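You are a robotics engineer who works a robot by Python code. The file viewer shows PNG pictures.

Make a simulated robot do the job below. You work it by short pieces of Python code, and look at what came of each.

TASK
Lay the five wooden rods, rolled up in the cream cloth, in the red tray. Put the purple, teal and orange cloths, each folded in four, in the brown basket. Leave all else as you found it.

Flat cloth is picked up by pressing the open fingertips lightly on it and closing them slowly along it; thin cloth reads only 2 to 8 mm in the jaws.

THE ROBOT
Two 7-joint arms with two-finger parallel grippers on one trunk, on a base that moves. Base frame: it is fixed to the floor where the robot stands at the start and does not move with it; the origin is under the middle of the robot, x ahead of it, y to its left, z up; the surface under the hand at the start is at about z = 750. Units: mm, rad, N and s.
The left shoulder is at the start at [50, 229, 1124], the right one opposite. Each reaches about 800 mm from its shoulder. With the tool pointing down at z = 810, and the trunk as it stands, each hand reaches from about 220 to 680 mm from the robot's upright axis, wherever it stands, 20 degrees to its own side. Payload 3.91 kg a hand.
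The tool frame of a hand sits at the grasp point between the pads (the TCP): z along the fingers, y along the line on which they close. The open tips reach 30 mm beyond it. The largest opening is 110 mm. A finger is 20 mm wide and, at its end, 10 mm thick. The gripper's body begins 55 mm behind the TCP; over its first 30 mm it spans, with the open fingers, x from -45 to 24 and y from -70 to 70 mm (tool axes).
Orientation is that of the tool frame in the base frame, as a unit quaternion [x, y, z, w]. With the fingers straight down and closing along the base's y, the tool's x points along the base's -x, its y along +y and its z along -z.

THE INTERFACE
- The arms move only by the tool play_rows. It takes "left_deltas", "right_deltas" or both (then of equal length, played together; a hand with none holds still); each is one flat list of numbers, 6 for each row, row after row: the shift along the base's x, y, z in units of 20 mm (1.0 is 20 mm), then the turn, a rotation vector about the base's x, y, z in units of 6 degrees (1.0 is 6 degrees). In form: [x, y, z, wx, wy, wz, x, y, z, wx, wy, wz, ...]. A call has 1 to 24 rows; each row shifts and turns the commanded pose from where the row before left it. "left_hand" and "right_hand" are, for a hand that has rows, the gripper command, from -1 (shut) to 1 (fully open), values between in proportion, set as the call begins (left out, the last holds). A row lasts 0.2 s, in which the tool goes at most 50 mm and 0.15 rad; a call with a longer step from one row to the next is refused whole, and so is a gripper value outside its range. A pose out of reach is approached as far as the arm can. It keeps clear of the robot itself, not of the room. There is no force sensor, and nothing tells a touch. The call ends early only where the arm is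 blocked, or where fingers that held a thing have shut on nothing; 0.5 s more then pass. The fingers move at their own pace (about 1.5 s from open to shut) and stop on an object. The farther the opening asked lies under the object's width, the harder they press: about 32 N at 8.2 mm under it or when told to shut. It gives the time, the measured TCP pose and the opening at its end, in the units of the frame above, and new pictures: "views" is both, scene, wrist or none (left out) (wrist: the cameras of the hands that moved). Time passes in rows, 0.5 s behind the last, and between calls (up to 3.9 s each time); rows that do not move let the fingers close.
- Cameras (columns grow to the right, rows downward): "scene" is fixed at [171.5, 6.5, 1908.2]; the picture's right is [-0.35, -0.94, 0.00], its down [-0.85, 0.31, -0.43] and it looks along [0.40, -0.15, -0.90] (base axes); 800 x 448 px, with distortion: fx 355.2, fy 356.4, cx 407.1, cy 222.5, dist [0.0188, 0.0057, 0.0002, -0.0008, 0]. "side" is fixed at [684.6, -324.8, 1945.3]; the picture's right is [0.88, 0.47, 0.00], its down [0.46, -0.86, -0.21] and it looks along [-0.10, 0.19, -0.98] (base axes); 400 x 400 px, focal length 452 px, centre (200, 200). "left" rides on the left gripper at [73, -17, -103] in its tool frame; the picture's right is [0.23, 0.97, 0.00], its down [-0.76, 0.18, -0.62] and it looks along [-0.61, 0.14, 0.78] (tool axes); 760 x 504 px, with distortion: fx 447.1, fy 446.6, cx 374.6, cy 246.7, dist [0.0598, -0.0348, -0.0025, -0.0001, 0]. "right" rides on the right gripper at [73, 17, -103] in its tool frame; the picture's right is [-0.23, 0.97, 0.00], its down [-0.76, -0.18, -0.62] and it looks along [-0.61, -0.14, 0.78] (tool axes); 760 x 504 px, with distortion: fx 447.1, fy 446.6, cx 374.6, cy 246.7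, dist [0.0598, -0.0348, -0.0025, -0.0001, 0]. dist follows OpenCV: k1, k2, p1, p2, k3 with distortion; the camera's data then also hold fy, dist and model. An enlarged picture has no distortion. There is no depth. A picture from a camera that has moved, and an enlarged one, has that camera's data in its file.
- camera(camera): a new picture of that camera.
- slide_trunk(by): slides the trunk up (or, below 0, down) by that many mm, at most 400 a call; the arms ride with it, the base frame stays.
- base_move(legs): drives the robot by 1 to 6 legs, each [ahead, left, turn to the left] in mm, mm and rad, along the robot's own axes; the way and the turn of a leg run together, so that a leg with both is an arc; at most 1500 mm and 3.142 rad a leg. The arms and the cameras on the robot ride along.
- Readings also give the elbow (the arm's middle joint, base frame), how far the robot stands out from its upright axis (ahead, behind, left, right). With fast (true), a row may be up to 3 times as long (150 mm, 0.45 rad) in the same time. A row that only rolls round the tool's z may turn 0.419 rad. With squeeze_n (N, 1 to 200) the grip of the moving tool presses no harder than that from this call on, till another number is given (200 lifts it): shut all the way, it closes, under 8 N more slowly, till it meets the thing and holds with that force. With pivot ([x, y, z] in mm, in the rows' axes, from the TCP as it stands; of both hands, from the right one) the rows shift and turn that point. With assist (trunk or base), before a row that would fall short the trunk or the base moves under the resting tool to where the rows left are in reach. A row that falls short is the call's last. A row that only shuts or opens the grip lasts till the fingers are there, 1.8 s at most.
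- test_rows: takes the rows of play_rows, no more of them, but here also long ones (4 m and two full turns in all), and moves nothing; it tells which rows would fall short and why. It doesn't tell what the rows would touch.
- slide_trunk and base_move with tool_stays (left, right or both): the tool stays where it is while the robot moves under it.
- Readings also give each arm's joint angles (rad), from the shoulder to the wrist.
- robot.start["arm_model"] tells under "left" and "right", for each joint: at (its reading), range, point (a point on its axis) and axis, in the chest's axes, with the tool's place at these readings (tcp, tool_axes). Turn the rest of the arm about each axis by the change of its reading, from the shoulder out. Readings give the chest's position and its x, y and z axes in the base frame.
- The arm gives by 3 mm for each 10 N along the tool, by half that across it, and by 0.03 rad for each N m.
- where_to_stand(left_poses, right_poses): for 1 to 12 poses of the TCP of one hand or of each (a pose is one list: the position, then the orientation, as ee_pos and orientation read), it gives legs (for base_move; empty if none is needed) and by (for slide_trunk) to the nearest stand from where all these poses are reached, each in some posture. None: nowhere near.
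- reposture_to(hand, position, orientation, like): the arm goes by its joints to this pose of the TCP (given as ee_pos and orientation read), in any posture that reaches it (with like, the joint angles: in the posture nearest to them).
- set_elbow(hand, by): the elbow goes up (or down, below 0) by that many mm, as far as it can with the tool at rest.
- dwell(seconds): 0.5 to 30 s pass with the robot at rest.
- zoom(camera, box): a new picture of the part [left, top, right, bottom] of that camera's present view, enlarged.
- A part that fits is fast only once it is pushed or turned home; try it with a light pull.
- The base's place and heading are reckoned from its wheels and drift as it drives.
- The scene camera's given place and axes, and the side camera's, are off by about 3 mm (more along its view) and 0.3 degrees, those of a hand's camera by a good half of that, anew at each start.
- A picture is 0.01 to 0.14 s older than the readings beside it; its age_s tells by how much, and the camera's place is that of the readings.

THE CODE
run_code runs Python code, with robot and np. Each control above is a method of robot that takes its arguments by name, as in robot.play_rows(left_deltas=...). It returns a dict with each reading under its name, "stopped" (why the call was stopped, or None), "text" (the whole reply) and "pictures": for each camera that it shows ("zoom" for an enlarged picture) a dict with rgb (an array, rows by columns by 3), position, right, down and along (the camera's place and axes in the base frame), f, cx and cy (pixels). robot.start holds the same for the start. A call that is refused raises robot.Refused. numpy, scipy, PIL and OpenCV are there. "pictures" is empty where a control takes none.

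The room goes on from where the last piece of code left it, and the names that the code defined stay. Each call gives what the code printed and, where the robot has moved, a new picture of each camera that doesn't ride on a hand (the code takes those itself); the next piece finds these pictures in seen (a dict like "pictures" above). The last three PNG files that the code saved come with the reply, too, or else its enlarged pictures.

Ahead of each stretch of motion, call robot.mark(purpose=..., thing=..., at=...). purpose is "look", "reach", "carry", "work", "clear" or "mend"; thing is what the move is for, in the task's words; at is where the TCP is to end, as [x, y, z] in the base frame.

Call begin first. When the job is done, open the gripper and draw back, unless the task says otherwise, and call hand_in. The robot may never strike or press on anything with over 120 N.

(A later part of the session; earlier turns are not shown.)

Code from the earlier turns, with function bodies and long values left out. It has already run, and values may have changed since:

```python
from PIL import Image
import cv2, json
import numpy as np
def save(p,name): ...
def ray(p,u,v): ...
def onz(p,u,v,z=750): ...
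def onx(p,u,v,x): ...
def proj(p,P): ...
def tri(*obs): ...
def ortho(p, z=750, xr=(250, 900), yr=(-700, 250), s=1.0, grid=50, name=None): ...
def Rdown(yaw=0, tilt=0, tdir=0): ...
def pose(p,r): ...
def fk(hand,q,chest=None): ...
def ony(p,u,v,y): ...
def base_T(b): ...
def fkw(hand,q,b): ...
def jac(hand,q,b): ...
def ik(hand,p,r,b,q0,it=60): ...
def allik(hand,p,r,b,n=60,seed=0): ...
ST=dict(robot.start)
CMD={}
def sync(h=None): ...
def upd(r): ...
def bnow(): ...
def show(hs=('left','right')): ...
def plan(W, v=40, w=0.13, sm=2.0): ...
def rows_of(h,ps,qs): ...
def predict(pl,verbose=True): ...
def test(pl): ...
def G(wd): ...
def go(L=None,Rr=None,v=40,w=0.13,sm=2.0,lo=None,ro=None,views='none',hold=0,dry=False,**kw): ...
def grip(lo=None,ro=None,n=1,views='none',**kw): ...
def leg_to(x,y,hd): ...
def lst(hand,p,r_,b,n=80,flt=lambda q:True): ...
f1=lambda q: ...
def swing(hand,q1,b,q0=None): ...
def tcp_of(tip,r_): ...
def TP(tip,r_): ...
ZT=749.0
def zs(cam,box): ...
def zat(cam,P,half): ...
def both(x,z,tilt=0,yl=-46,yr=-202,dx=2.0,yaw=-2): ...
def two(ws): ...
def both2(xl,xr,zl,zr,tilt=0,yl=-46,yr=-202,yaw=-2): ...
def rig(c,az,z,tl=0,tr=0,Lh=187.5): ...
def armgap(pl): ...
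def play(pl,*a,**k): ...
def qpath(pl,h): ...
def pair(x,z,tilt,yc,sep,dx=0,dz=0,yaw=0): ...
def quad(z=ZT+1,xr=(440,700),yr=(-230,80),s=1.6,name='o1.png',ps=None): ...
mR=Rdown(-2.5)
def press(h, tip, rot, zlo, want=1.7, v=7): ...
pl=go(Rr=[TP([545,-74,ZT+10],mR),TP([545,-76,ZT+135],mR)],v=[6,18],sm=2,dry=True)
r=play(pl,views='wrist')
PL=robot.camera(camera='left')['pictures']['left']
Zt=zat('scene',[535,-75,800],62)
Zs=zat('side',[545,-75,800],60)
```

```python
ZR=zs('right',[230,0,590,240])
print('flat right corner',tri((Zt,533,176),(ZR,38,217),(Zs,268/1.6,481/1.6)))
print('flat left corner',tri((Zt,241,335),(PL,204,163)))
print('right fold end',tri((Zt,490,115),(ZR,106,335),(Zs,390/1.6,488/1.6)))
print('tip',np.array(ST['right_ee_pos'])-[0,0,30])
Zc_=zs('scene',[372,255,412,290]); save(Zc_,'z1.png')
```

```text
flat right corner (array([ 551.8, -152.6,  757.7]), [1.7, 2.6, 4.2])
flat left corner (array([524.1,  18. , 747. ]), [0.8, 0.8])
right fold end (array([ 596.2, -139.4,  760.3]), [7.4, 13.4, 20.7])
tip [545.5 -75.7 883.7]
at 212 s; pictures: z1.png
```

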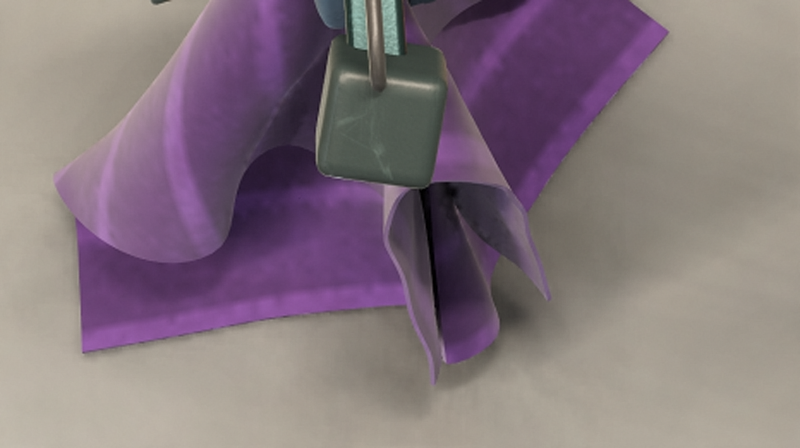

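```python
robot.mark(purpose='mend',thing='purple cloth: lay it down and take two corners',at=[665,-72,790])
pl=go(L=[TP([505,80,835],Rdown(-100,22,-15)),TP([520,45,800],Rdown(-104,0,0))],Rr=[TP([615,-74,ZT+105],Rdown(-2.5,8,0)),TP([672,-72,ZT+22],Rdown(-2.5,14,0))],v=[18,18],sm=2,dry=True)
print(armgap(pl))
r=play(pl,lo=36,views='wrist'); show()
r=go(Rr=[TP([672,-72,ZT+26],Rdown(-2.5,14,0)),TP([650,-110,ZT+75],Rdown(20,10,0)),TP([590,-190,ZT+70],Rdown(80,0,0))],v=[3,20,25],w=.14,ro=36,squeeze_n=200,views='wrist'); show()
PL=robot.camera(camera='left')['pictures']['left']; PR=r['pictures']['right']
Zt=zat('scene',[580,-75,760],75); Zs=zat('side',[580,-75,760],70); quad(ZT+1,(450,730)); save(Zt,'z1.png')
```

```text
pred left rows 12 q [ 1.53  0.38 -1.85  1.53  1.55 -1.28 -0.66] elbow [ 387.  300. 1107.] min y 300.0 max err 0.0
pred right rows 12 q [ 1.08  0.02 -1.    0.83  0.7  -1.41  0.71] elbow [ 372. -244.  988.] min y -289.0 max err 0.0
test: every row is in reach
[264. 254. 241. 228. 216. 207. 199. 191. 181. 167. 157. 153.]
left [519.7  45.3 830.1] err [-0.3  0.3  0.1] rot err [ 0.   0.3 -0.1] open 35.9 elbow [387.0, 300.1, 1106.1] q [ 1.54  0.38 -1.85  1.53  1.56 -1.28 -0.66]
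right [664.9 -71.3 800. ] err [ 0.2  0.7 -0.1] rot err [ 0.2 -0.1  0.3] open 9.0 elbow [376.1, -249.8, 993.9] q [ 1.12  0.04 -1.09  0.84  0.78 -1.38  0.74]
t 214.8 base [43.3, -25.0, 0.003] chest [42.8, -26.7, 1120.8] stopped None
left [519.5  44.9 830.4] err [-0.5 -0.1  0.4] rot err [-0.1  0.3 -0.1] open 35.9 elbow [387.0, 299.9, 1108.0] q [ 1.54  0.38 -1.85  1.53  1.55 -1.28 -0.66]
right [ 590.6 -190.   848.5] err [ 0.6  0.  -0.5] rot err [0.3 0.2 0.3] open 36.0 elbow [357.0, -378.0, 1016.1] q [ 1.16  0.46 -1.15  1.3   1.16 -1.68 -0.67]
t 218.5 base [43.3, -25.0, 0.003] chest [42.7, -26.9, 1123.4] stopped None
at 219 s; pictures: scene, side, o1.png, z1.png
```

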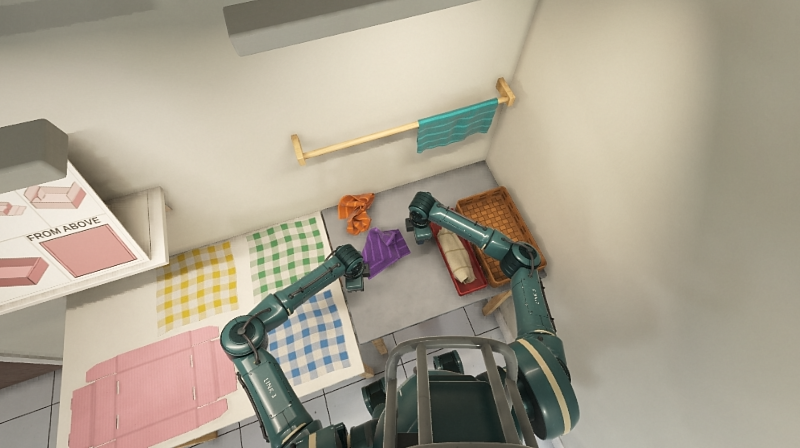

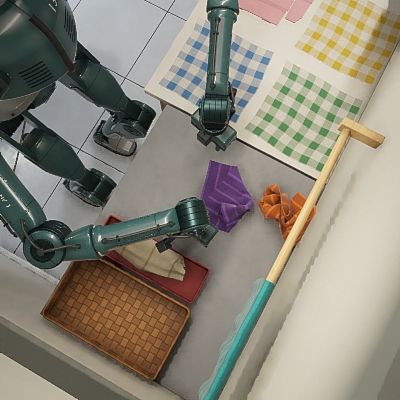

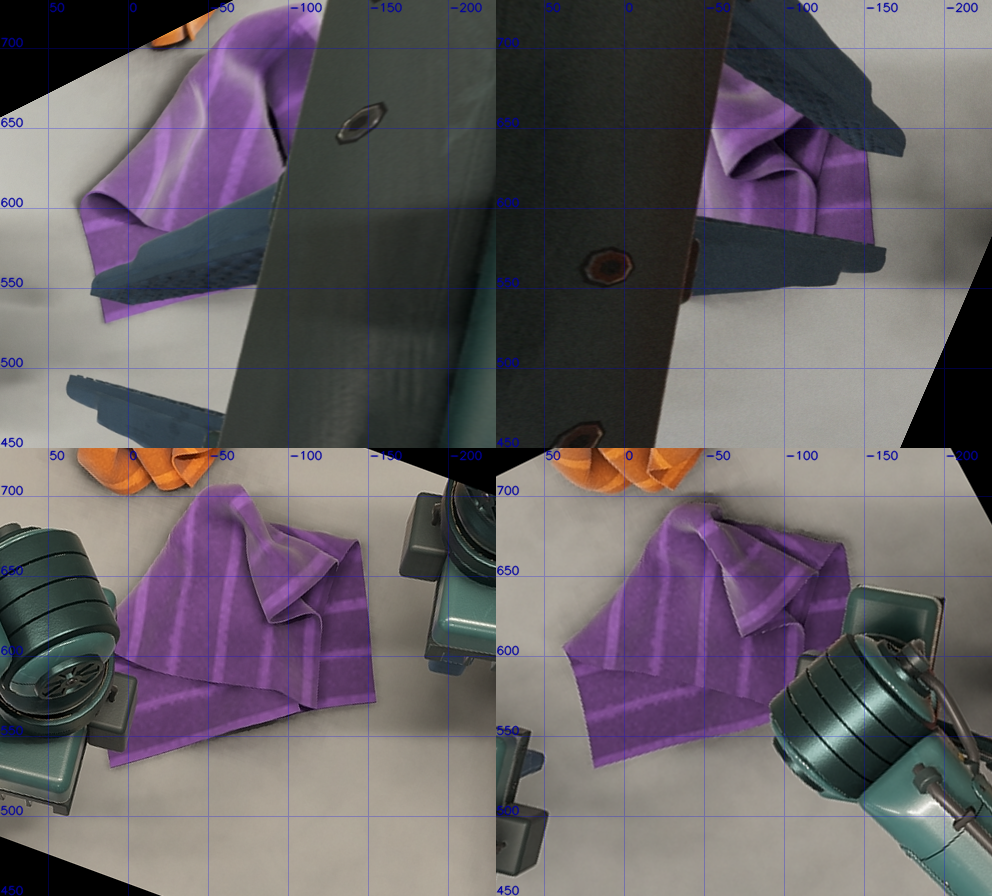

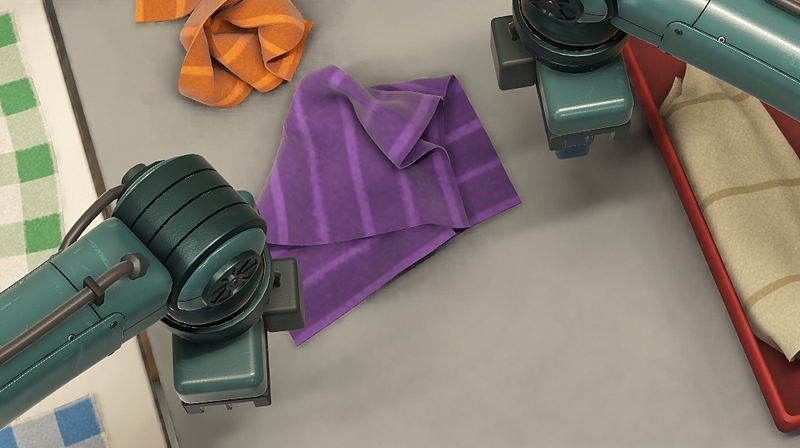

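```python
def press2(tl,rl,tr,rr,zl,zr,want=1.7,pre=None,v=(18,7),**kw):
    e0={h:min(0,ST[h+'_ee_pos'][2]-CMD[h][0][2]) for h in ('left','right')}
    z={'left':zl,'right':zr}
    L=[TP([tl[0],tl[1],zl+16],rl),TP([tl[0],tl[1],zl],rl)]; Rr=[TP([tr[0],tr[1],zr+16],rr),TP([tr[0],tr[1],zr],rr)]
    go(L=L,Rr=Rr,v=list(v),sm=1.5,**kw)
    for i in range(3):
        e={h:ST[h+'_ee_pos'][2]-CMD[h][0][2]-e0[h] for h in z}; print('give',{h:round(e[h],1) for h in e},[round(ST[h+'_ee_pos'][2]-30,1) for h in z])
        if min(e.values())>=want-0.4: break
        for h in z:
            if e[h]<want-0.4: z[h]-=max(0.8,want-max(e[h],0))
        go(L=[TP([tl[0],tl[1],z['left']],rl)],Rr=[TP([tr[0],tr[1],z['right']],rr)],v=6,sm=.5)
def wsave(r,name='w.png',crop=None):
    ims=[r['pictures'][h]['rgb'] for h in ('left','right') if h in r['pictures']]
    if crop: ims=[i[crop[1]:crop[3],crop[0]:crop[2]] for i in ims]
    Image.fromarray(np.hstack(ims).astype(np.uint8)).save(name)
robot.mark(purpose='mend',thing='purple cloth: two corners',at=[568,-67,780])
press2([551,5],Rdown(-75),[586,-139.5],Rdown(96),ZT-1.2,ZT-1.6,lo=30,ro=30)
r=grip(lo=0,ro=0,squeeze_n=7.5,views='wrist'); show(); wsave(r)
```

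```text
give {'left': np.float64(2.1), 'right': np.float64(2.2)} [749.9, 749.1]
left [549.9   5.5 779.8] err [-1.1  0.5  2. ] rot err [-0.3 -0.  -0. ] open 0.0 elbow [396.0, 243.9, 1070.8] q [ 1.41  0.2  -1.85  1.23  1.52 -1.23 -0.25]
right [ 586.7 -138.9  779.2] err [0.7 0.6 1.8] rot err [0.1 0.4 0.2] open 2.2 elbow [361.1, -335.1, 989.8] q [ 1.08  0.32 -1.24  1.16  1.09 -1.54 -0.91]
t 223.0 base [43.2, -25.0, 0.003] chest [42.3, -26.9, 1124.8] stopped None
at 223 s; pictures: scene, side, w.png
```

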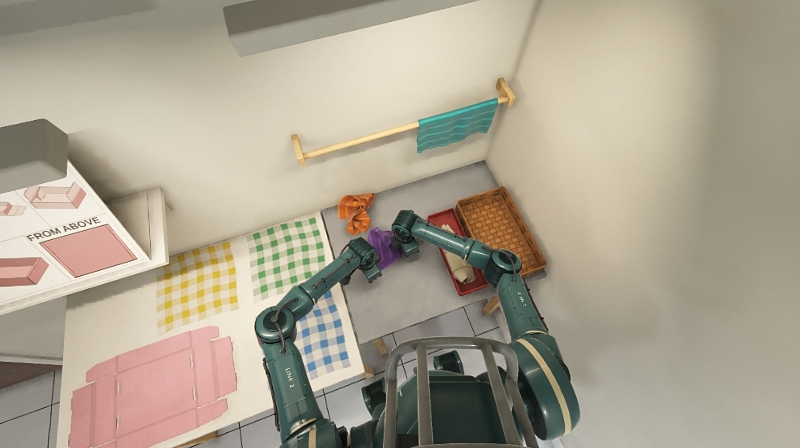

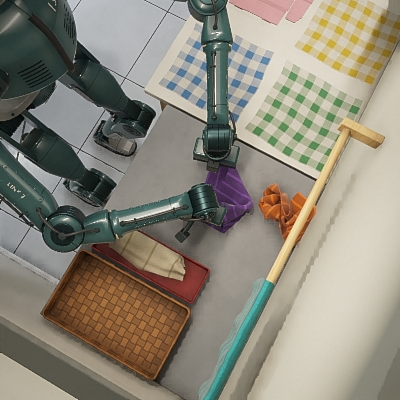

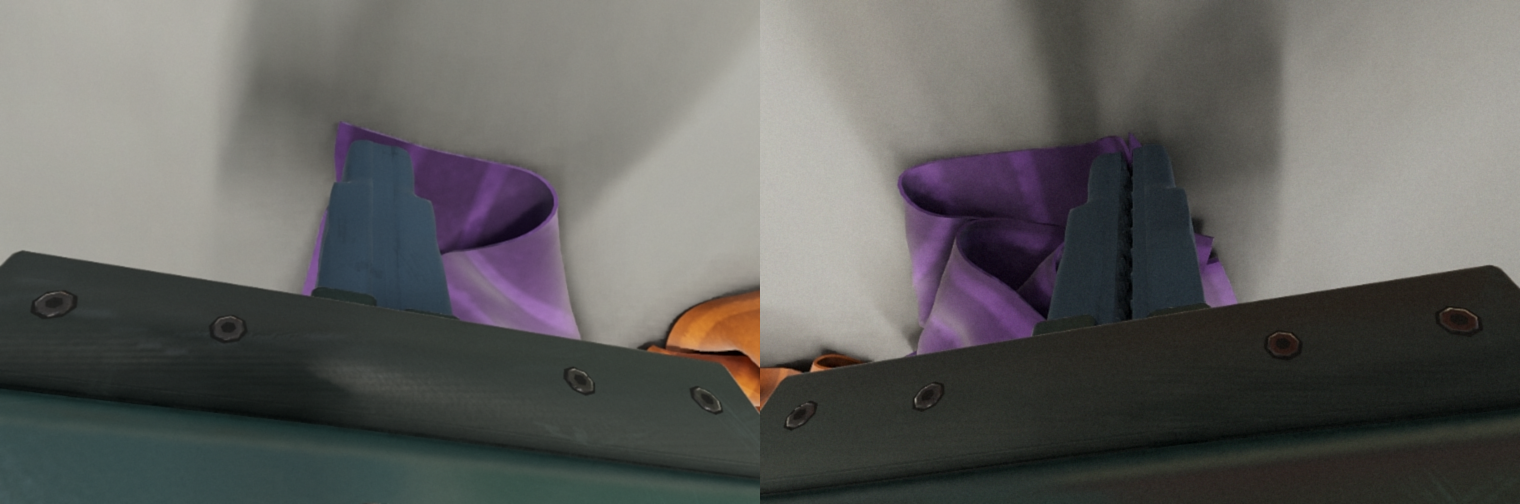

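```python
PL=r['pictures']['left']
c=onz(PL,343,122,750.5); c2=onz(PL,520,166,750.5); c3=onz(PL,306,290,750.5); print(c,c2,c3)
us=(c2-c)[:2]; us/=np.linalg.norm(us); ue=(c3-c)[:2]; ue/=np.linalg.norm(ue); print(np.degrees(np.arctan2(*us[::-1])),np.degrees(np.arctan2(*ue[::-1])))
t=c[:2]+26*us+15*ue; print(t); rl=Rdown(-75)
go(L=[TP([551,5,ZT+8],rl)],v=10,sm=.5)
go(L=[TP([t[0],t[1],ZT+9],rl)],v=4,sm=1,lo=42,squeeze_n=200)
press('left',t,rl,ZT-1.2)
r=grip(lo=0,squeeze_n=7.5,views='wrist'); show(); wsave(r)
```

```text
[532.15  15.82 750.5 ] [589.75  29.18 750.5 ] [549.62 -56.14 750.5 ]
13.05028472306709 -76.35776903610507
[561.02   7.12]
give 2.4 tip z 750.2
left [560.3   7.4 780.1] err [-0.7  0.3  2.3] rot err [-0.3 -0.2 -0. ] open 2.5 elbow [396.0, 240.0, 1068.1] q [ 1.4   0.18 -1.83  1.18  1.52 -1.24 -0.29]
right [ 586.6 -139.1  779.2] err [0.6 0.4 1.8] rot err [0.2 0.2 0.2] open 2.2 elbow [361.1, -335.8, 990.0] q [ 1.08  0.32 -1.24  1.16  1.09 -1.53 -0.91]
t 229.0 base [43.3, -25.0, 0.003] chest [42.4, -26.9, 1124.8] stopped None
at 229 s; pictures: scene, side, w.png
```

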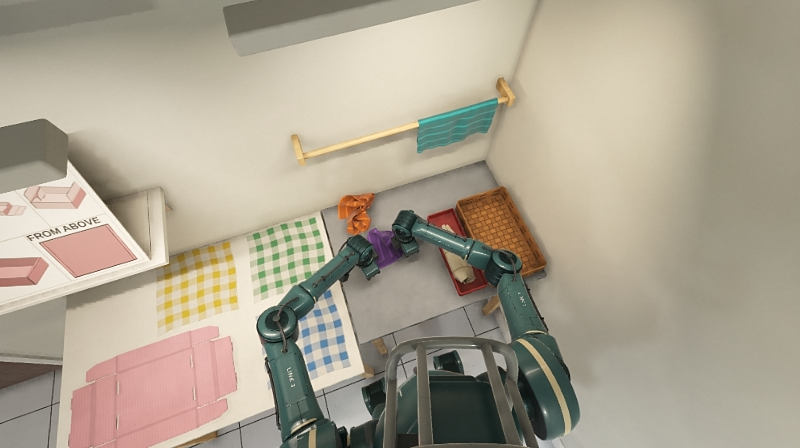

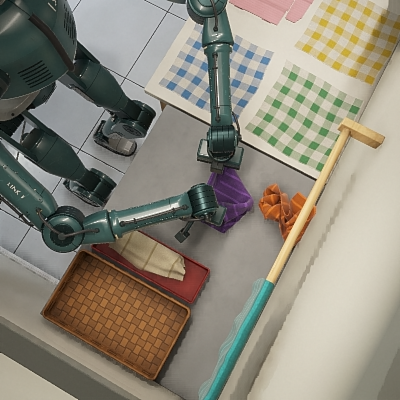

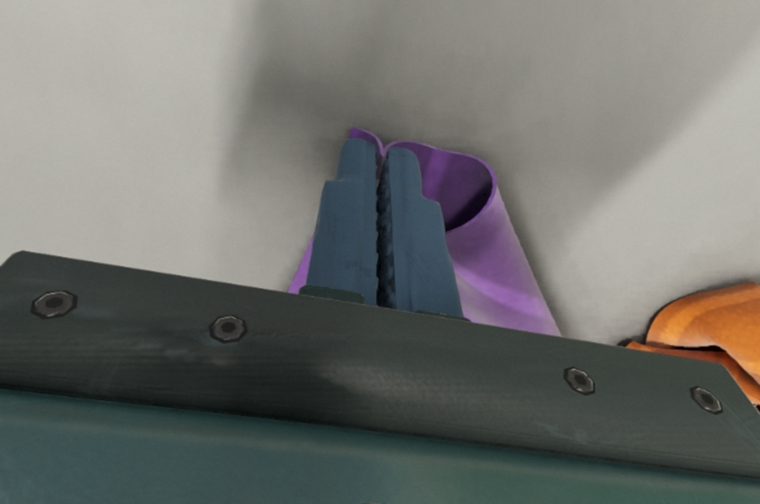

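```python
robot.mark(purpose='mend',thing='purple cloth: lift and spread it',at=[470,-72,1020])
w0=(TP([560,8,ZT+8],Rdown(-76)),TP([585,-140,ZT+8],Rdown(96)))
ws=[w0,pair(560,ZT+60,6,-70,180,-7,-4,6),pair(525,ZT+160,24,-72,208,0,-6,0),pair(492,ZT+245,38,-72,213,0,-6.5,0)]
pl=go(**two(ws),v=[5,18,22,22],sm=2,dry=True)
r=play(pl,lo=0,ro=0,squeeze_n=25,views='wrist'); show(); wsave(r)
Zt=zat('scene',[500,-72,900],70); Zs=zat('side',[500,-72,880],75)
Image.fromarray(np.hstack([Zt['rgb'][:400],Zs['rgb']]).astype(np.uint8)).save('z1.png')
```

```text
pred left rows 17 q [ 1.92  0.48 -1.78  2.19  1.14 -1.45  0.19] elbow [ 360.  329. 1219.] min y 238.0 max err 0.0
pred right rows 17 q [ 1.26  0.75 -1.04  2.32  0.92 -1.84 -0.28] elbow [ 322. -455. 1061.] min y -455.0 max err 0.0
test: every row is in reach
left [ 472.7   34.6 1012.8] err [-0.8  0.1  1.7] rot err [-0.3  0.1 -0.1] open 2.5 elbow [357.1, 330.0, 1223.0] q [ 1.95  0.49 -1.79  2.19  1.16 -1.44  0.19]
right [ 474.4 -177.9 1023.4] err [ 0.9  0.6 -0.7] rot err [0.1 0.1 0.4] open 1.8 elbow [321.8, -458.9, 1069.0] q [ 1.3   0.77 -1.08  2.32  0.96 -1.81 -0.27]
t 232.8 base [43.3, -25.0, 0.003] chest [42.9, -26.8, 1121.8] stopped None
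at 234 s; pictures: scene, side, w.png, z1.png
```

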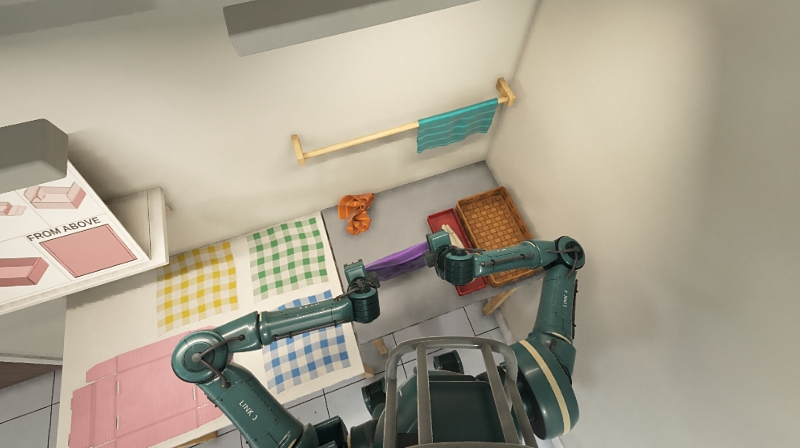

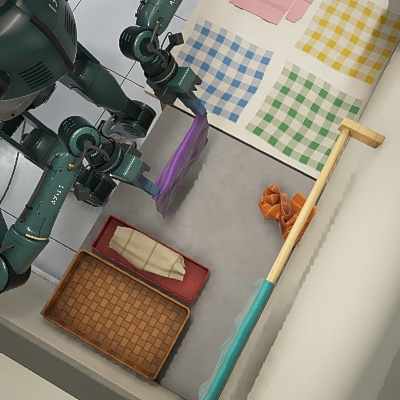

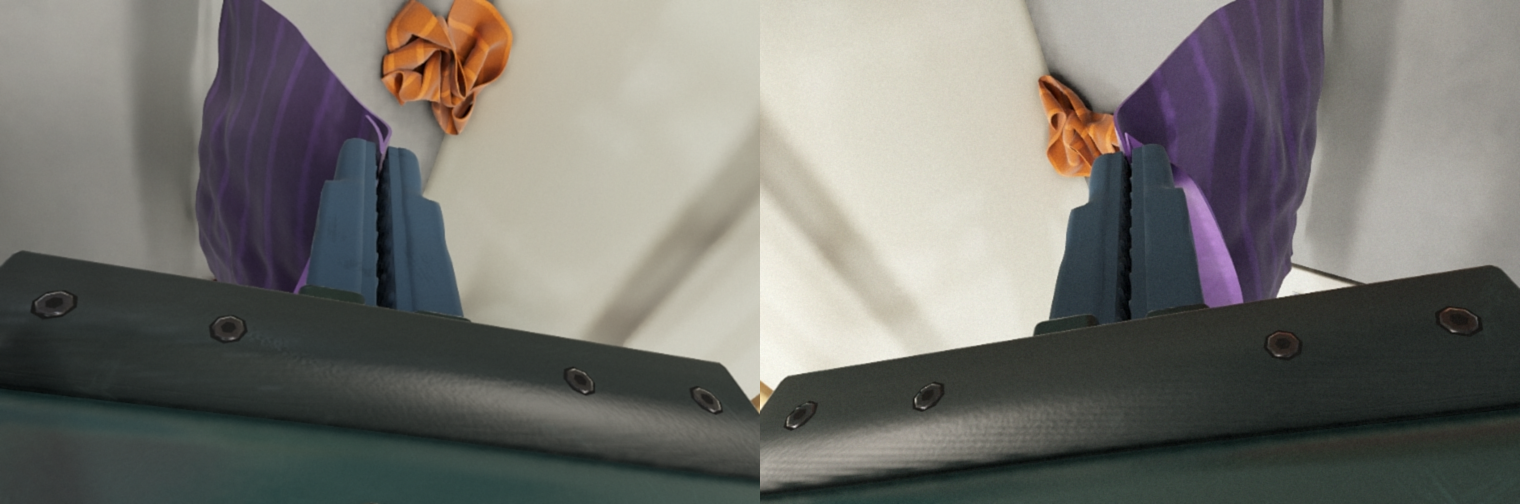

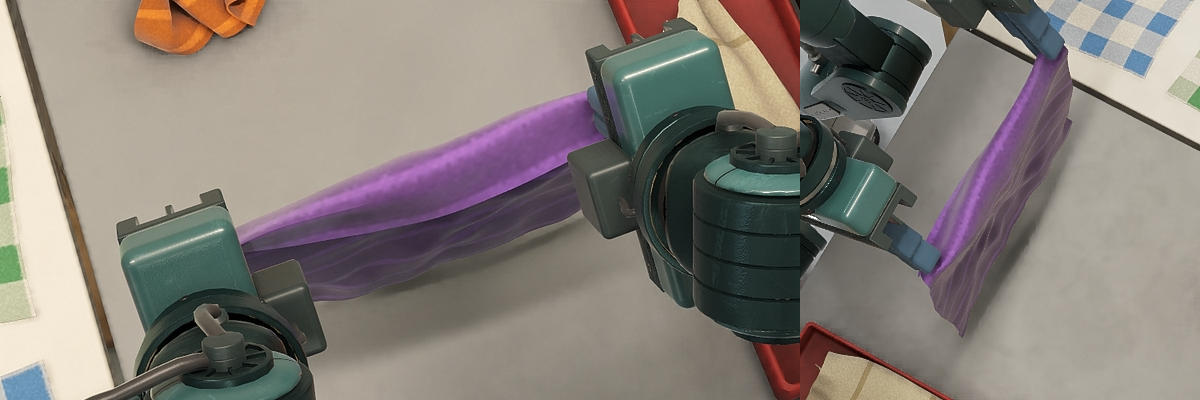

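```python
robot.mark(purpose='work',thing='purple cloth: first fold',at=[535,-72,782])
ws=[pair(484,ZT+222,36,-72,213,0,-6.5),pair(488,ZT+203,35,-72,213,0,-6.5),pair(532,ZT+171,30,-72,213,0,-6.5),pair(595,ZT+124,22,-72,213,0,-6.5),pair(636,ZT+82,16,-72,213,0,-6.5)]
pl=go(**two(ws),v=[16,12,18,20,16],sm=2,dry=True)
r=play(pl,views='wrist'); show()
PL=r['pictures']['left']; PR=r['pictures']['right']; wsave(r)
Zt=zat('scene',[560,-75,770],80); Zs=zat('side',[570,-75,770],70); quad()
```

```text
pred left rows 16 q [ 1.58  0.26 -1.87  1.25  1.42 -1.14 -0.5 ] elbow [ 397.  263. 1117.] min y 263.0 max err 0.0
pred right rows 16 q [ 1.2   0.49 -1.22  1.39  1.01 -1.48 -0.75] elbow [ 358. -385. 1025.] min y -461.0 max err 0.0
test: every row is in reach
left [626.8  34.8 854.4] err [-0.9  0.3  1.1] rot err [-0.   0.3 -0.3] open 2.5 elbow [396.9, 265.0, 1114.1] q [ 1.56  0.26 -1.84  1.25  1.4  -1.16 -0.52]
right [ 628.1 -177.8  865.7] err [ 0.4  0.7 -0.6] rot err [-0.1 -0.   0.4] open 1.6 elbow [357.9, -383.0, 1024.9] q [ 1.18  0.48 -1.21  1.38  1.   -1.48 -0.76]
t 238.1 base [43.3, -25.0, 0.003] chest [42.6, -27.0, 1124.5] stopped None
at 238 s; pictures: scene, side, w.png, o1.png
```

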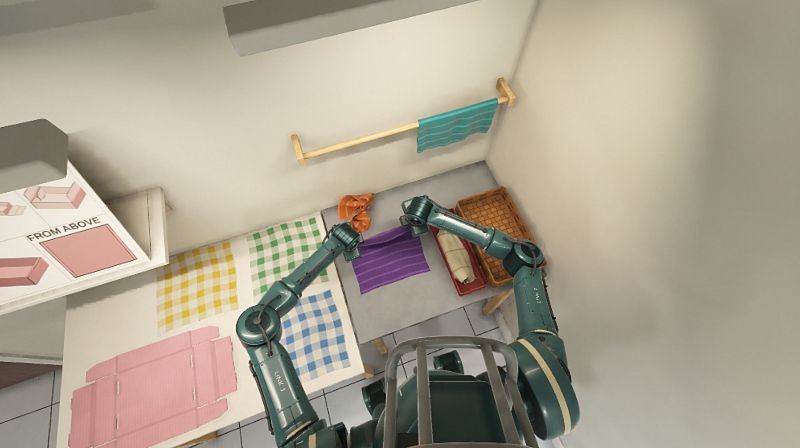

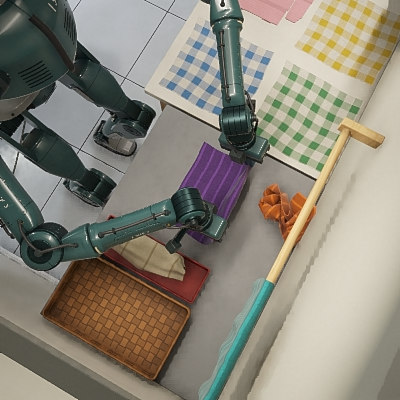

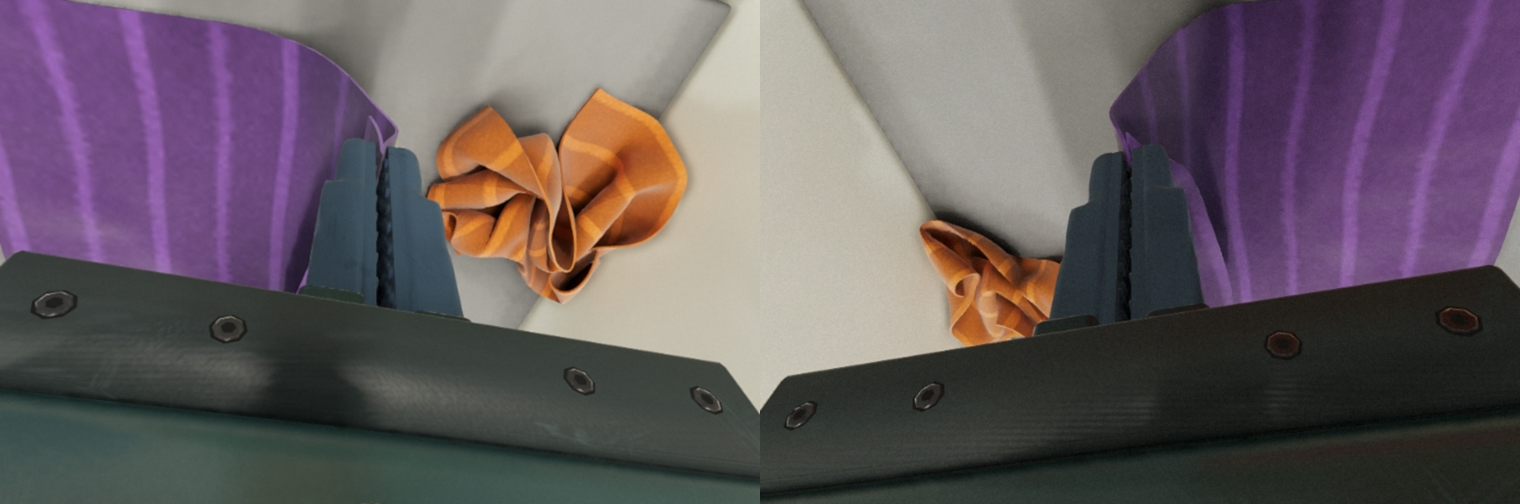

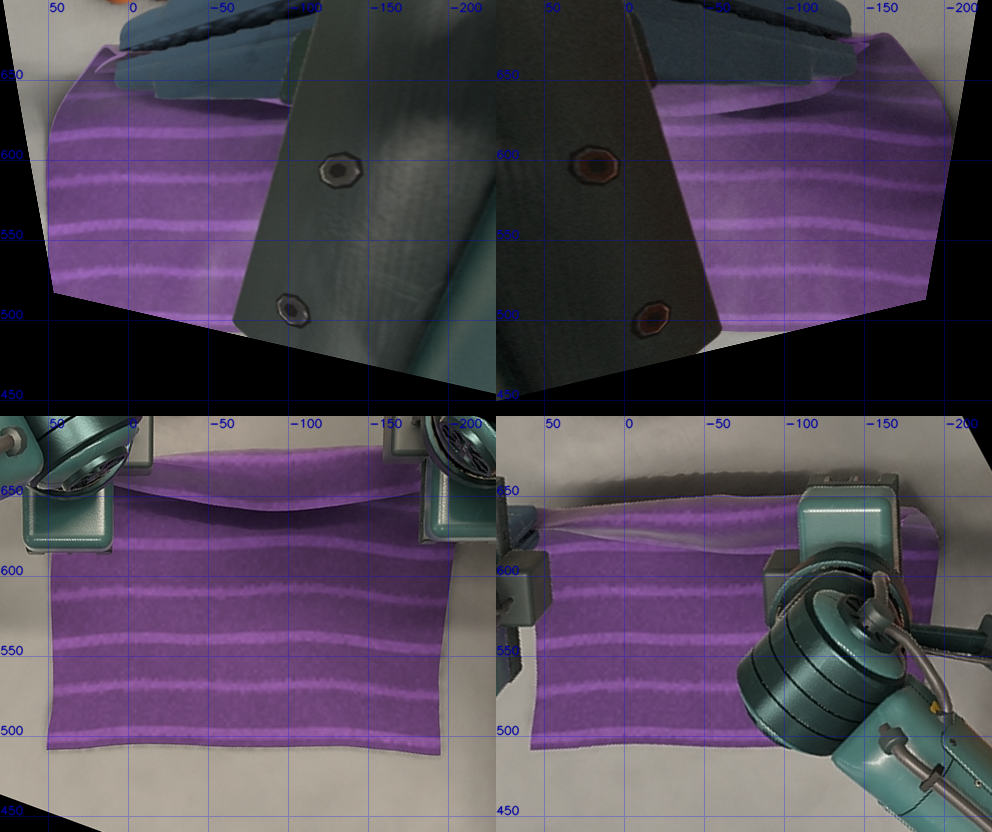

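```python
ws=[pair(604,ZT+78,12,-71.5,213,2,-6),pair(565,ZT+63,8,-71,214,5,-5),pair(533,ZT+38,3,-70,215,8,-2.5,-1),pair(524,ZT+18,0,-70,215,8.5,0,-1),pair(531.5,ZT+0.9,0,-70,215,8.5,0.4,-1)]
pl=go(**two(ws),v=[16,18,16,12,7],sm=1.5,dry=True)
r=play(pl,views='wrist'); show(); wsave(r)
Zt=zat('scene',[550,-72,760],65); Zs=zat('side',[550,-72,760],60)
Image.fromarray(np.hstack([Zt['rgb'][:400],Zs['rgb']]).astype(np.uint8)).save('z1.png')
```

```text
pred left rows 14 q [ 1.43  0.3  -1.87  1.35  1.51 -1.21 -0.51] elbow [ 390.  275. 1077.] min y 265.0 max err 0.0
pred right rows 14 q [ 1.    0.56 -1.25  1.55  1.1  -1.56 -0.64] elbow [ 326. -404.  983.] min y -413.0 max err 0.0
test: every row is in reach
left [539.2  37.5 781.5] err [-0.8  0.   1.2] rot err [-0.1  0.1  0. ] open 2.5 elbow [390.9, 275.1, 1081.0] q [ 1.45  0.3  -1.89  1.35  1.53 -1.2  -0.51]
right [ 523.5 -177.4  780.5] err [0.5 0.1 1. ] rot err [0.4 0.2 0.4] open 1.6 elbow [327.0, -405.0, 984.0] q [ 1.01  0.56 -1.25  1.55  1.12 -1.55 -0.65]
t 241.2 base [43.2, -25.0, 0.003] chest [42.2, -26.8, 1123.4] stopped None
at 241 s; pictures: scene, side, w.png, z1.png
```

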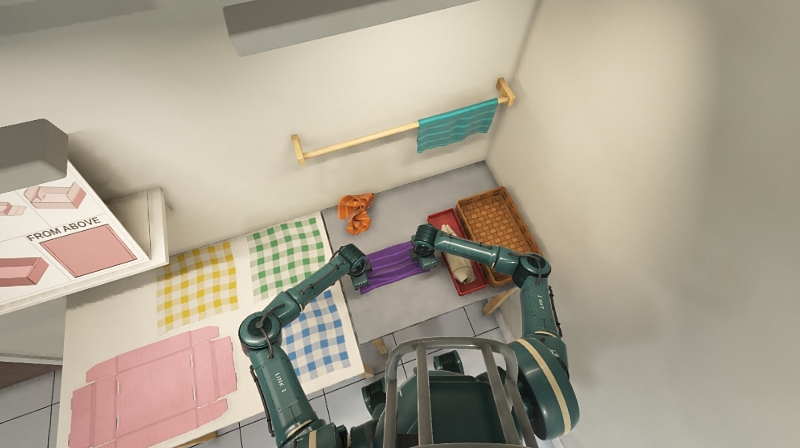

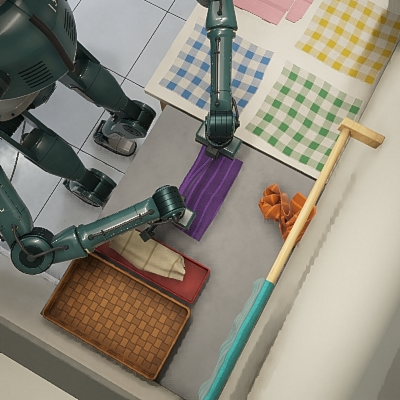

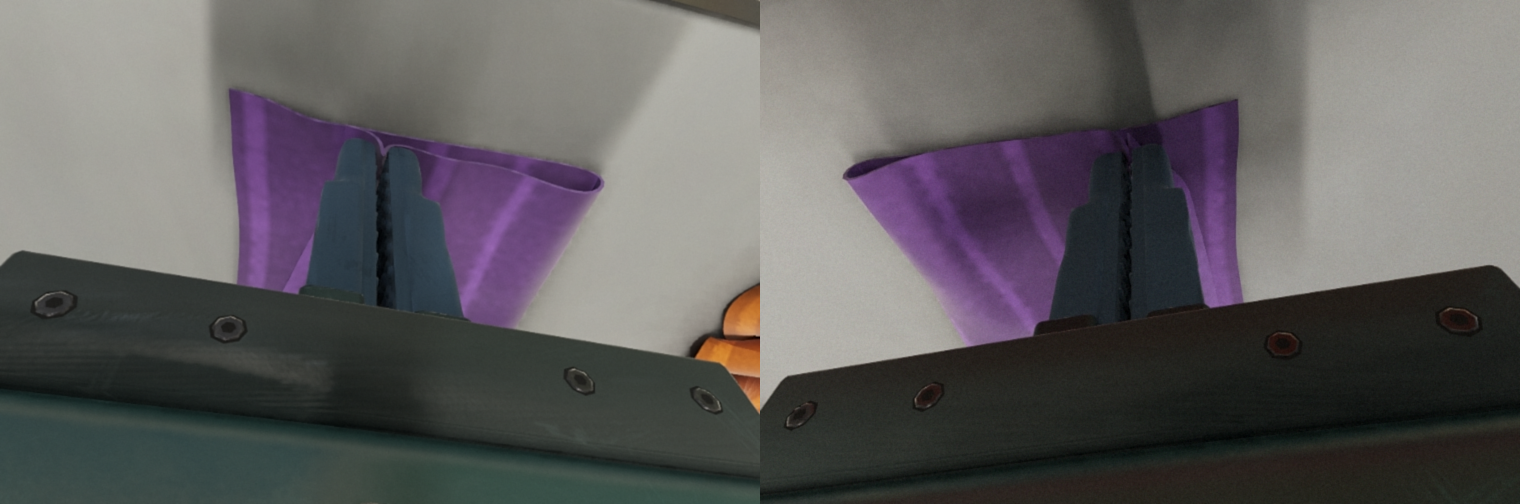

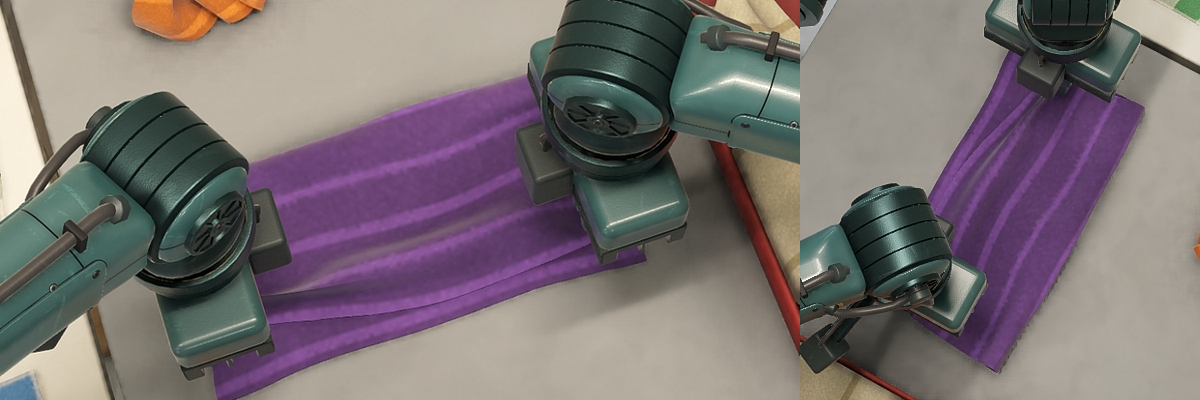

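```python
pL,qL=CMD['left']; pR,qR=CMD['right']
r=go(L=[(pL+[-19,0.3,0.2],None)],Rr=[(pR+[-14,0.2,0.2],None)],v=9,sm=.6,lo=41,ro=31,squeeze_n=200,views='wrist'); show(); wsave(r,'w0.png',(150,0,650,330))
robot.mark(purpose='clear',thing='purple cloth',at=[515,-70,815])
pL,qL=CMD['left']; pR,qR=CMD['right']
r=go(L=[(pL+[-2,2,34],None)],Rr=[(pR+[-2,0,34],None)],v=16,sm=1.5,views='wrist')
PL=r['pictures']['left']; PR=r['pictures']['right']
Zt=zat('scene',[550,-72,755],65); Zs=zat('side',[550,-72,755],60); quad(ZT+3); save(Zt,'z1.png')
```

```text
left [520.7  37.9 781.8] err [-0.3  0.1  1.3] rot err [-0.2  0.   0. ] open 41.4 elbow [389.1, 283.8, 1083.0] q [ 1.46  0.33 -1.9   1.45  1.5  -1.2  -0.44]
right [ 510.  -176.3  780.2] err [1.  1.  0.5] rot err [0.  0.3 0.4] open 30.9 elbow [322.8, -410.0, 982.1] q [ 1.    0.58 -1.26  1.61  1.1  -1.56 -0.61]
t 242.2 base [43.3, -25.0, 0.003] chest [42.5, -26.8, 1123.3] stopped None
at 243 s; pictures: scene, side, w0.png, o1.png, z1.png
```

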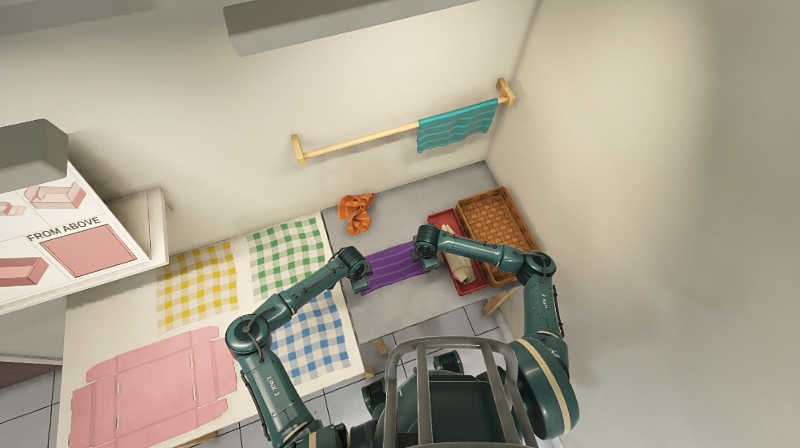

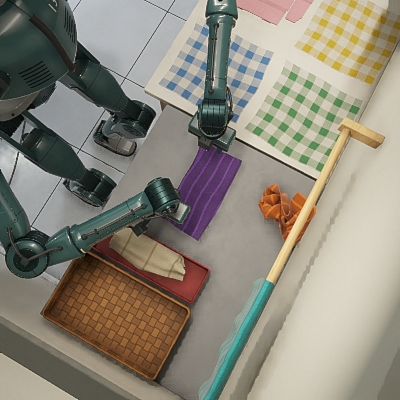

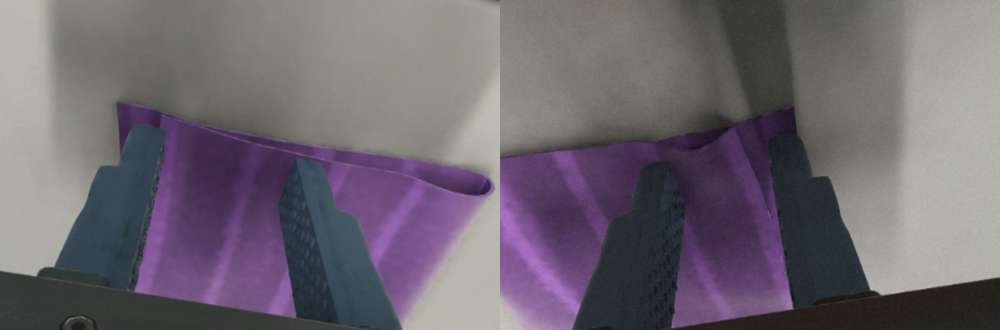

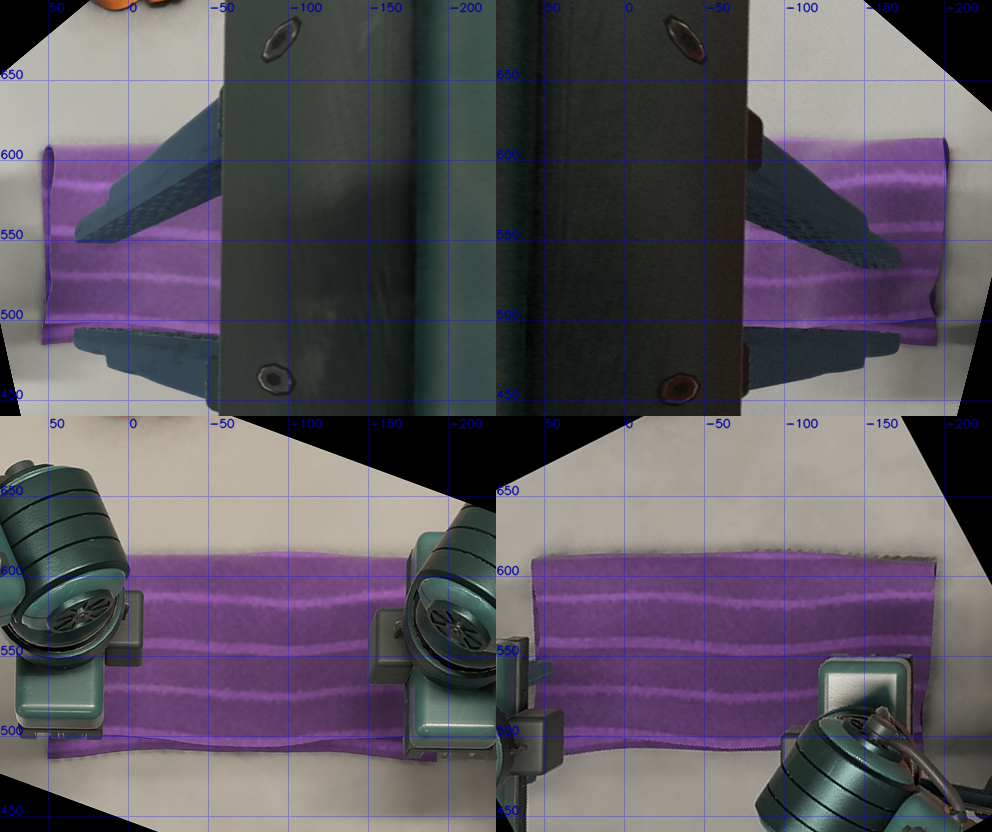

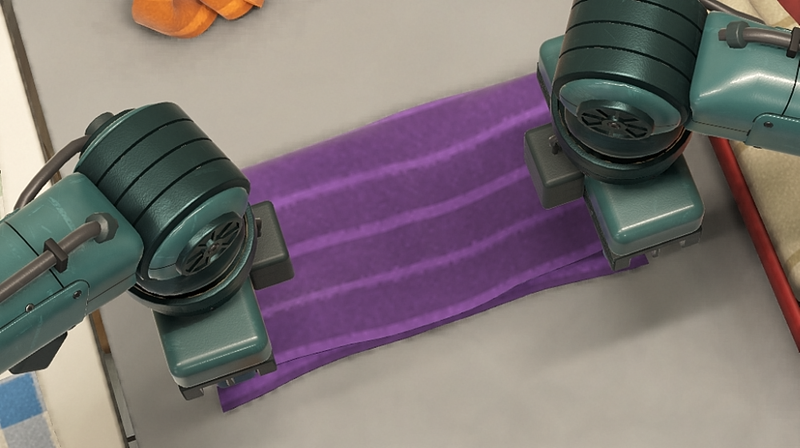

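```python
show()
```

```text
left [518.9  39.5 815.9] err [-0.1 -0.3  1.4] rot err [-0.1  0.1  0. ] open 41.5 elbow [387.9, 294.1, 1099.9] q [ 1.51  0.36 -1.86  1.51  1.53 -1.25 -0.42]
right [ 507.8 -177.1  813.2] err [ 0.8  0.2 -0.5] rot err [-0.1  0.4  0.4] open 30.8 elbow [325.9, -415.1, 994.0] q [ 1.04  0.6  -1.23  1.66  1.15 -1.63 -0.58]
t 243.5 base [43.3, -25.0, 0.003] chest [42.7, -26.9, 1123.2] stopped None
at 243 s; pictures: none, as the robot has not moved
```

```python
PL=robot.camera(camera='left')['pictures']['left']
PR=robot.camera(camera='right')['pictures']['right']
Zt=zat('scene',(560,-70,750),60)
Zs=zat('side',(560,-70,750),70)
print(type(Zt), type(Zs))
quad(z=751.0)
from PIL import Image
sc=robot.camera(camera='scene')['pictures']['scene']
Image.fromarray(sc['rgb']).resize((1600,896)).save('sc.png')
Image.fromarray(np.hstack([PL['rgb'],PR['rgb']])).save('w.png')
```

```text
<class 'dict'> <class 'dict'>
at 243 s; pictures: o1.png, sc.png, w.png
```

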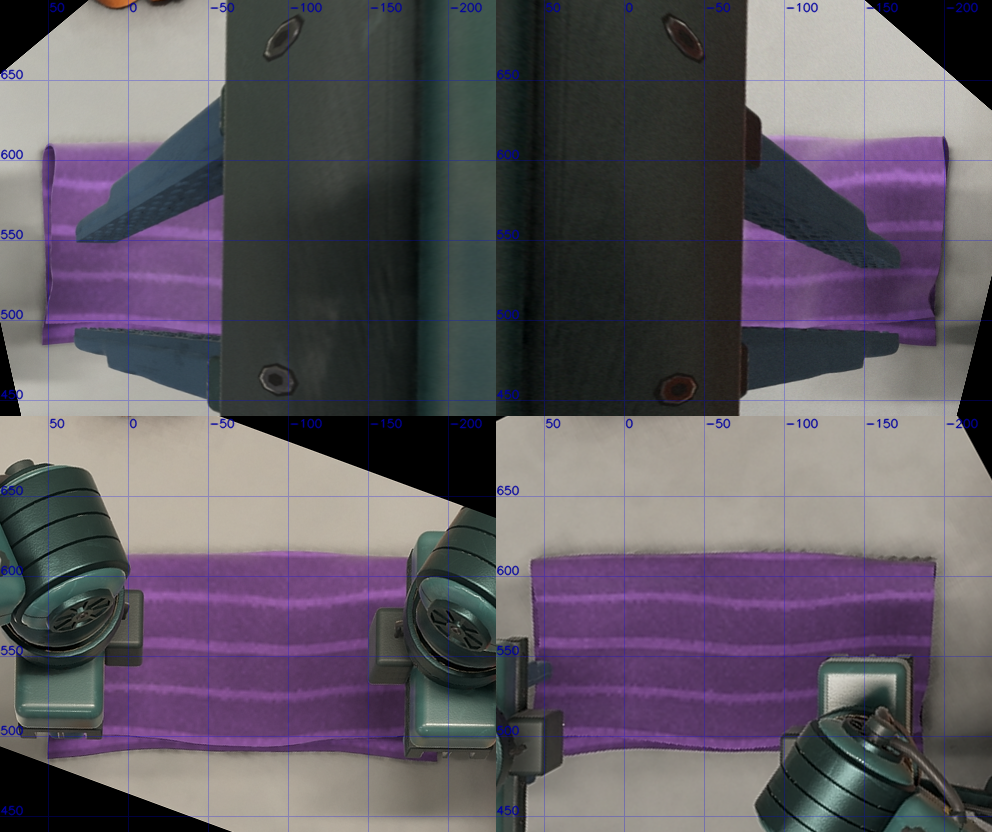

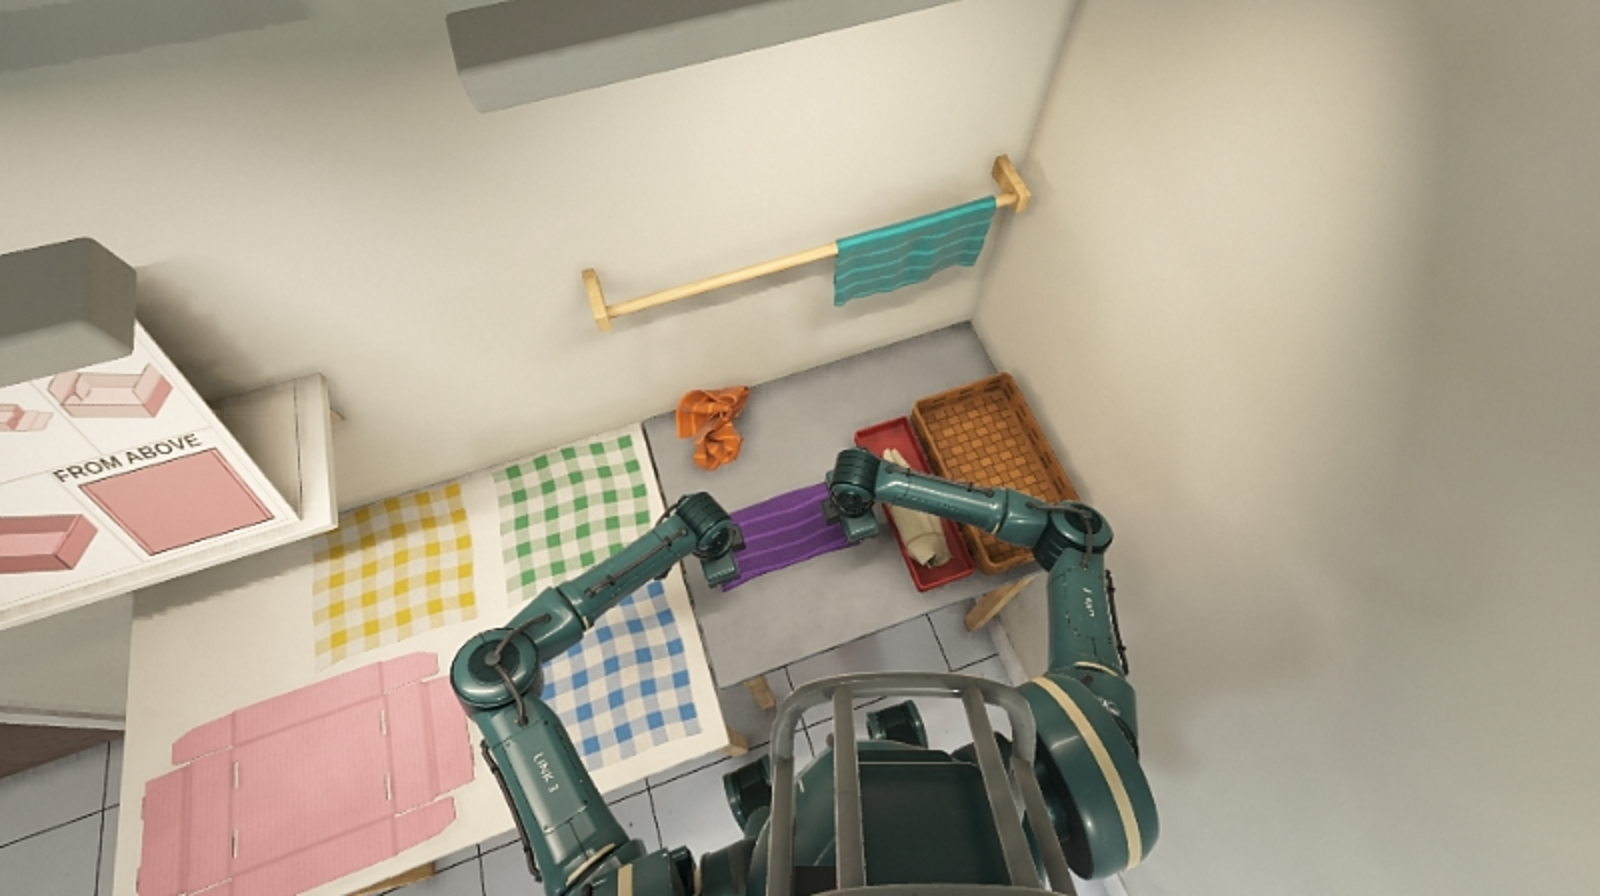

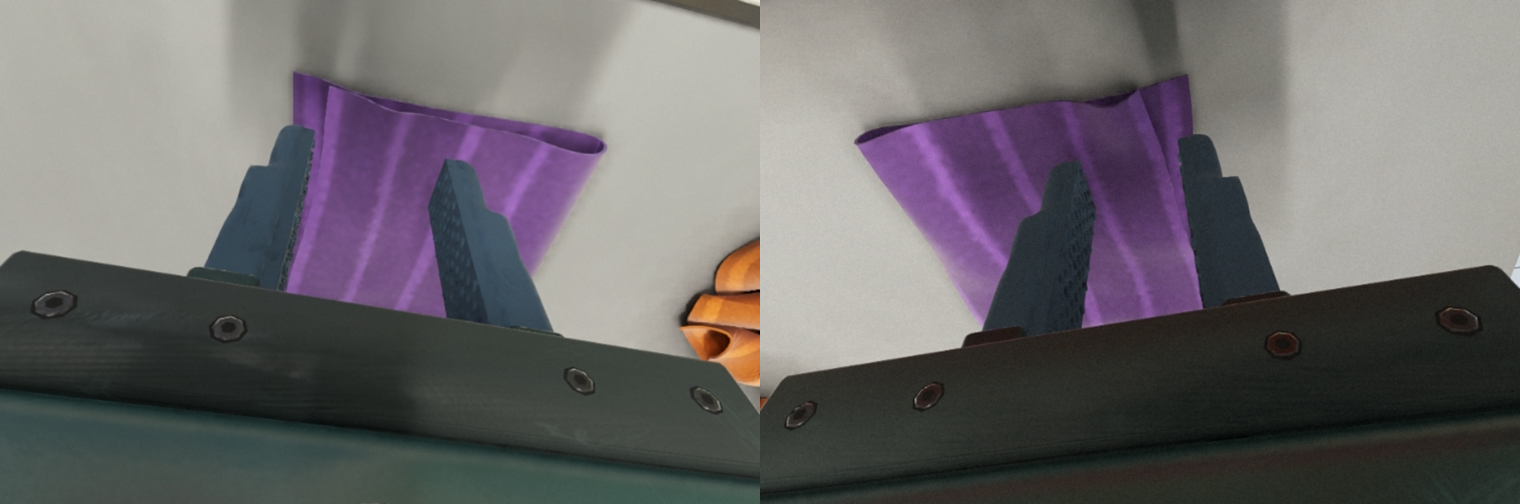

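```python
np.set_printoptions(precision=2,suppress=True)
print(ST.keys())
for h in ['left','right']:
    print(h, CMD[h] if h in CMD else None)
print(Rdown(0).as_matrix()); print(Rdown(90).as_matrix()); print(Rdown(-90).as_matrix())
print(Rdown(-90,30,0).as_matrix())
for h in ['left','right']:
    print(h, CMD[h][1].as_matrix())
print('camL',PL['position'],'camR',PR['position'])
```

```text
dict_keys(['stopped', 'text', 'time', 'left_ee_pos', 'left_orientation', 'left_opening', 'left_joint angles', 'left_elbow', 'right_ee_pos', 'right_orientation', 'right_opening', 'right_joint angles', 'right_elbow', 'trunk travel left (down, up)', 'robot x, y, heading', 'stands out', 'chest position', 'chest axes', 'pictures', 'arm_model', "right joints allow a turn about the tool's z of", "left joints allow a turn about the tool's z of", 'stopped in leg 1', 'stopped in leg 2', 'stopped in row 7 (right hand)', 'left hand out of reach, approached as far as the arm can'])
left (array([519. ,  39.8, 814.5]), Rotation.from_matrix(array([[ 0.02,  1.  ,  0.  ],
                            [ 1.  , -0.02,  0.  ],
                            [ 0.  ,  0.  , -1.  ]])))
right (array([ 507. , -177.3,  813.7]), Rotation.from_matrix(array([[-0.02, -1.  ,  0.  ],
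                            [-1.  ,  0.02,  0.  ],
                            [-0.  ,  0.  , -1.  ]])))
[[-1.  0.  0.]
 [ 0.  1.  0.]
 [ 0.  0. -1.]]
[[-0. -1.  0.]
 [-1.  0.  0.]
 [-0.  0. -1.]]
[[-0.  1.  0.]
 [ 1.  0.  0.]
 [ 0.  0. -1.]]
[[-0.    0.87  0.5 ]
 [ 1.    0.    0.  ]
 [-0.    0.5  -0.87]]
left [[ 0.02  1.    0.  ]
 [ 1.   -0.02  0.  ]
 [ 0.    0.   -1.  ]]
right [[-0.02 -1.    0.  ]
 [-1.    0.02  0.  ]
 [-0.    0.   -1.  ]]
camL [502.6 111.3 917.8] camR [ 490.8 -250.3  916.3]
at 243 s; pictures: none, as the robot has not moved
```

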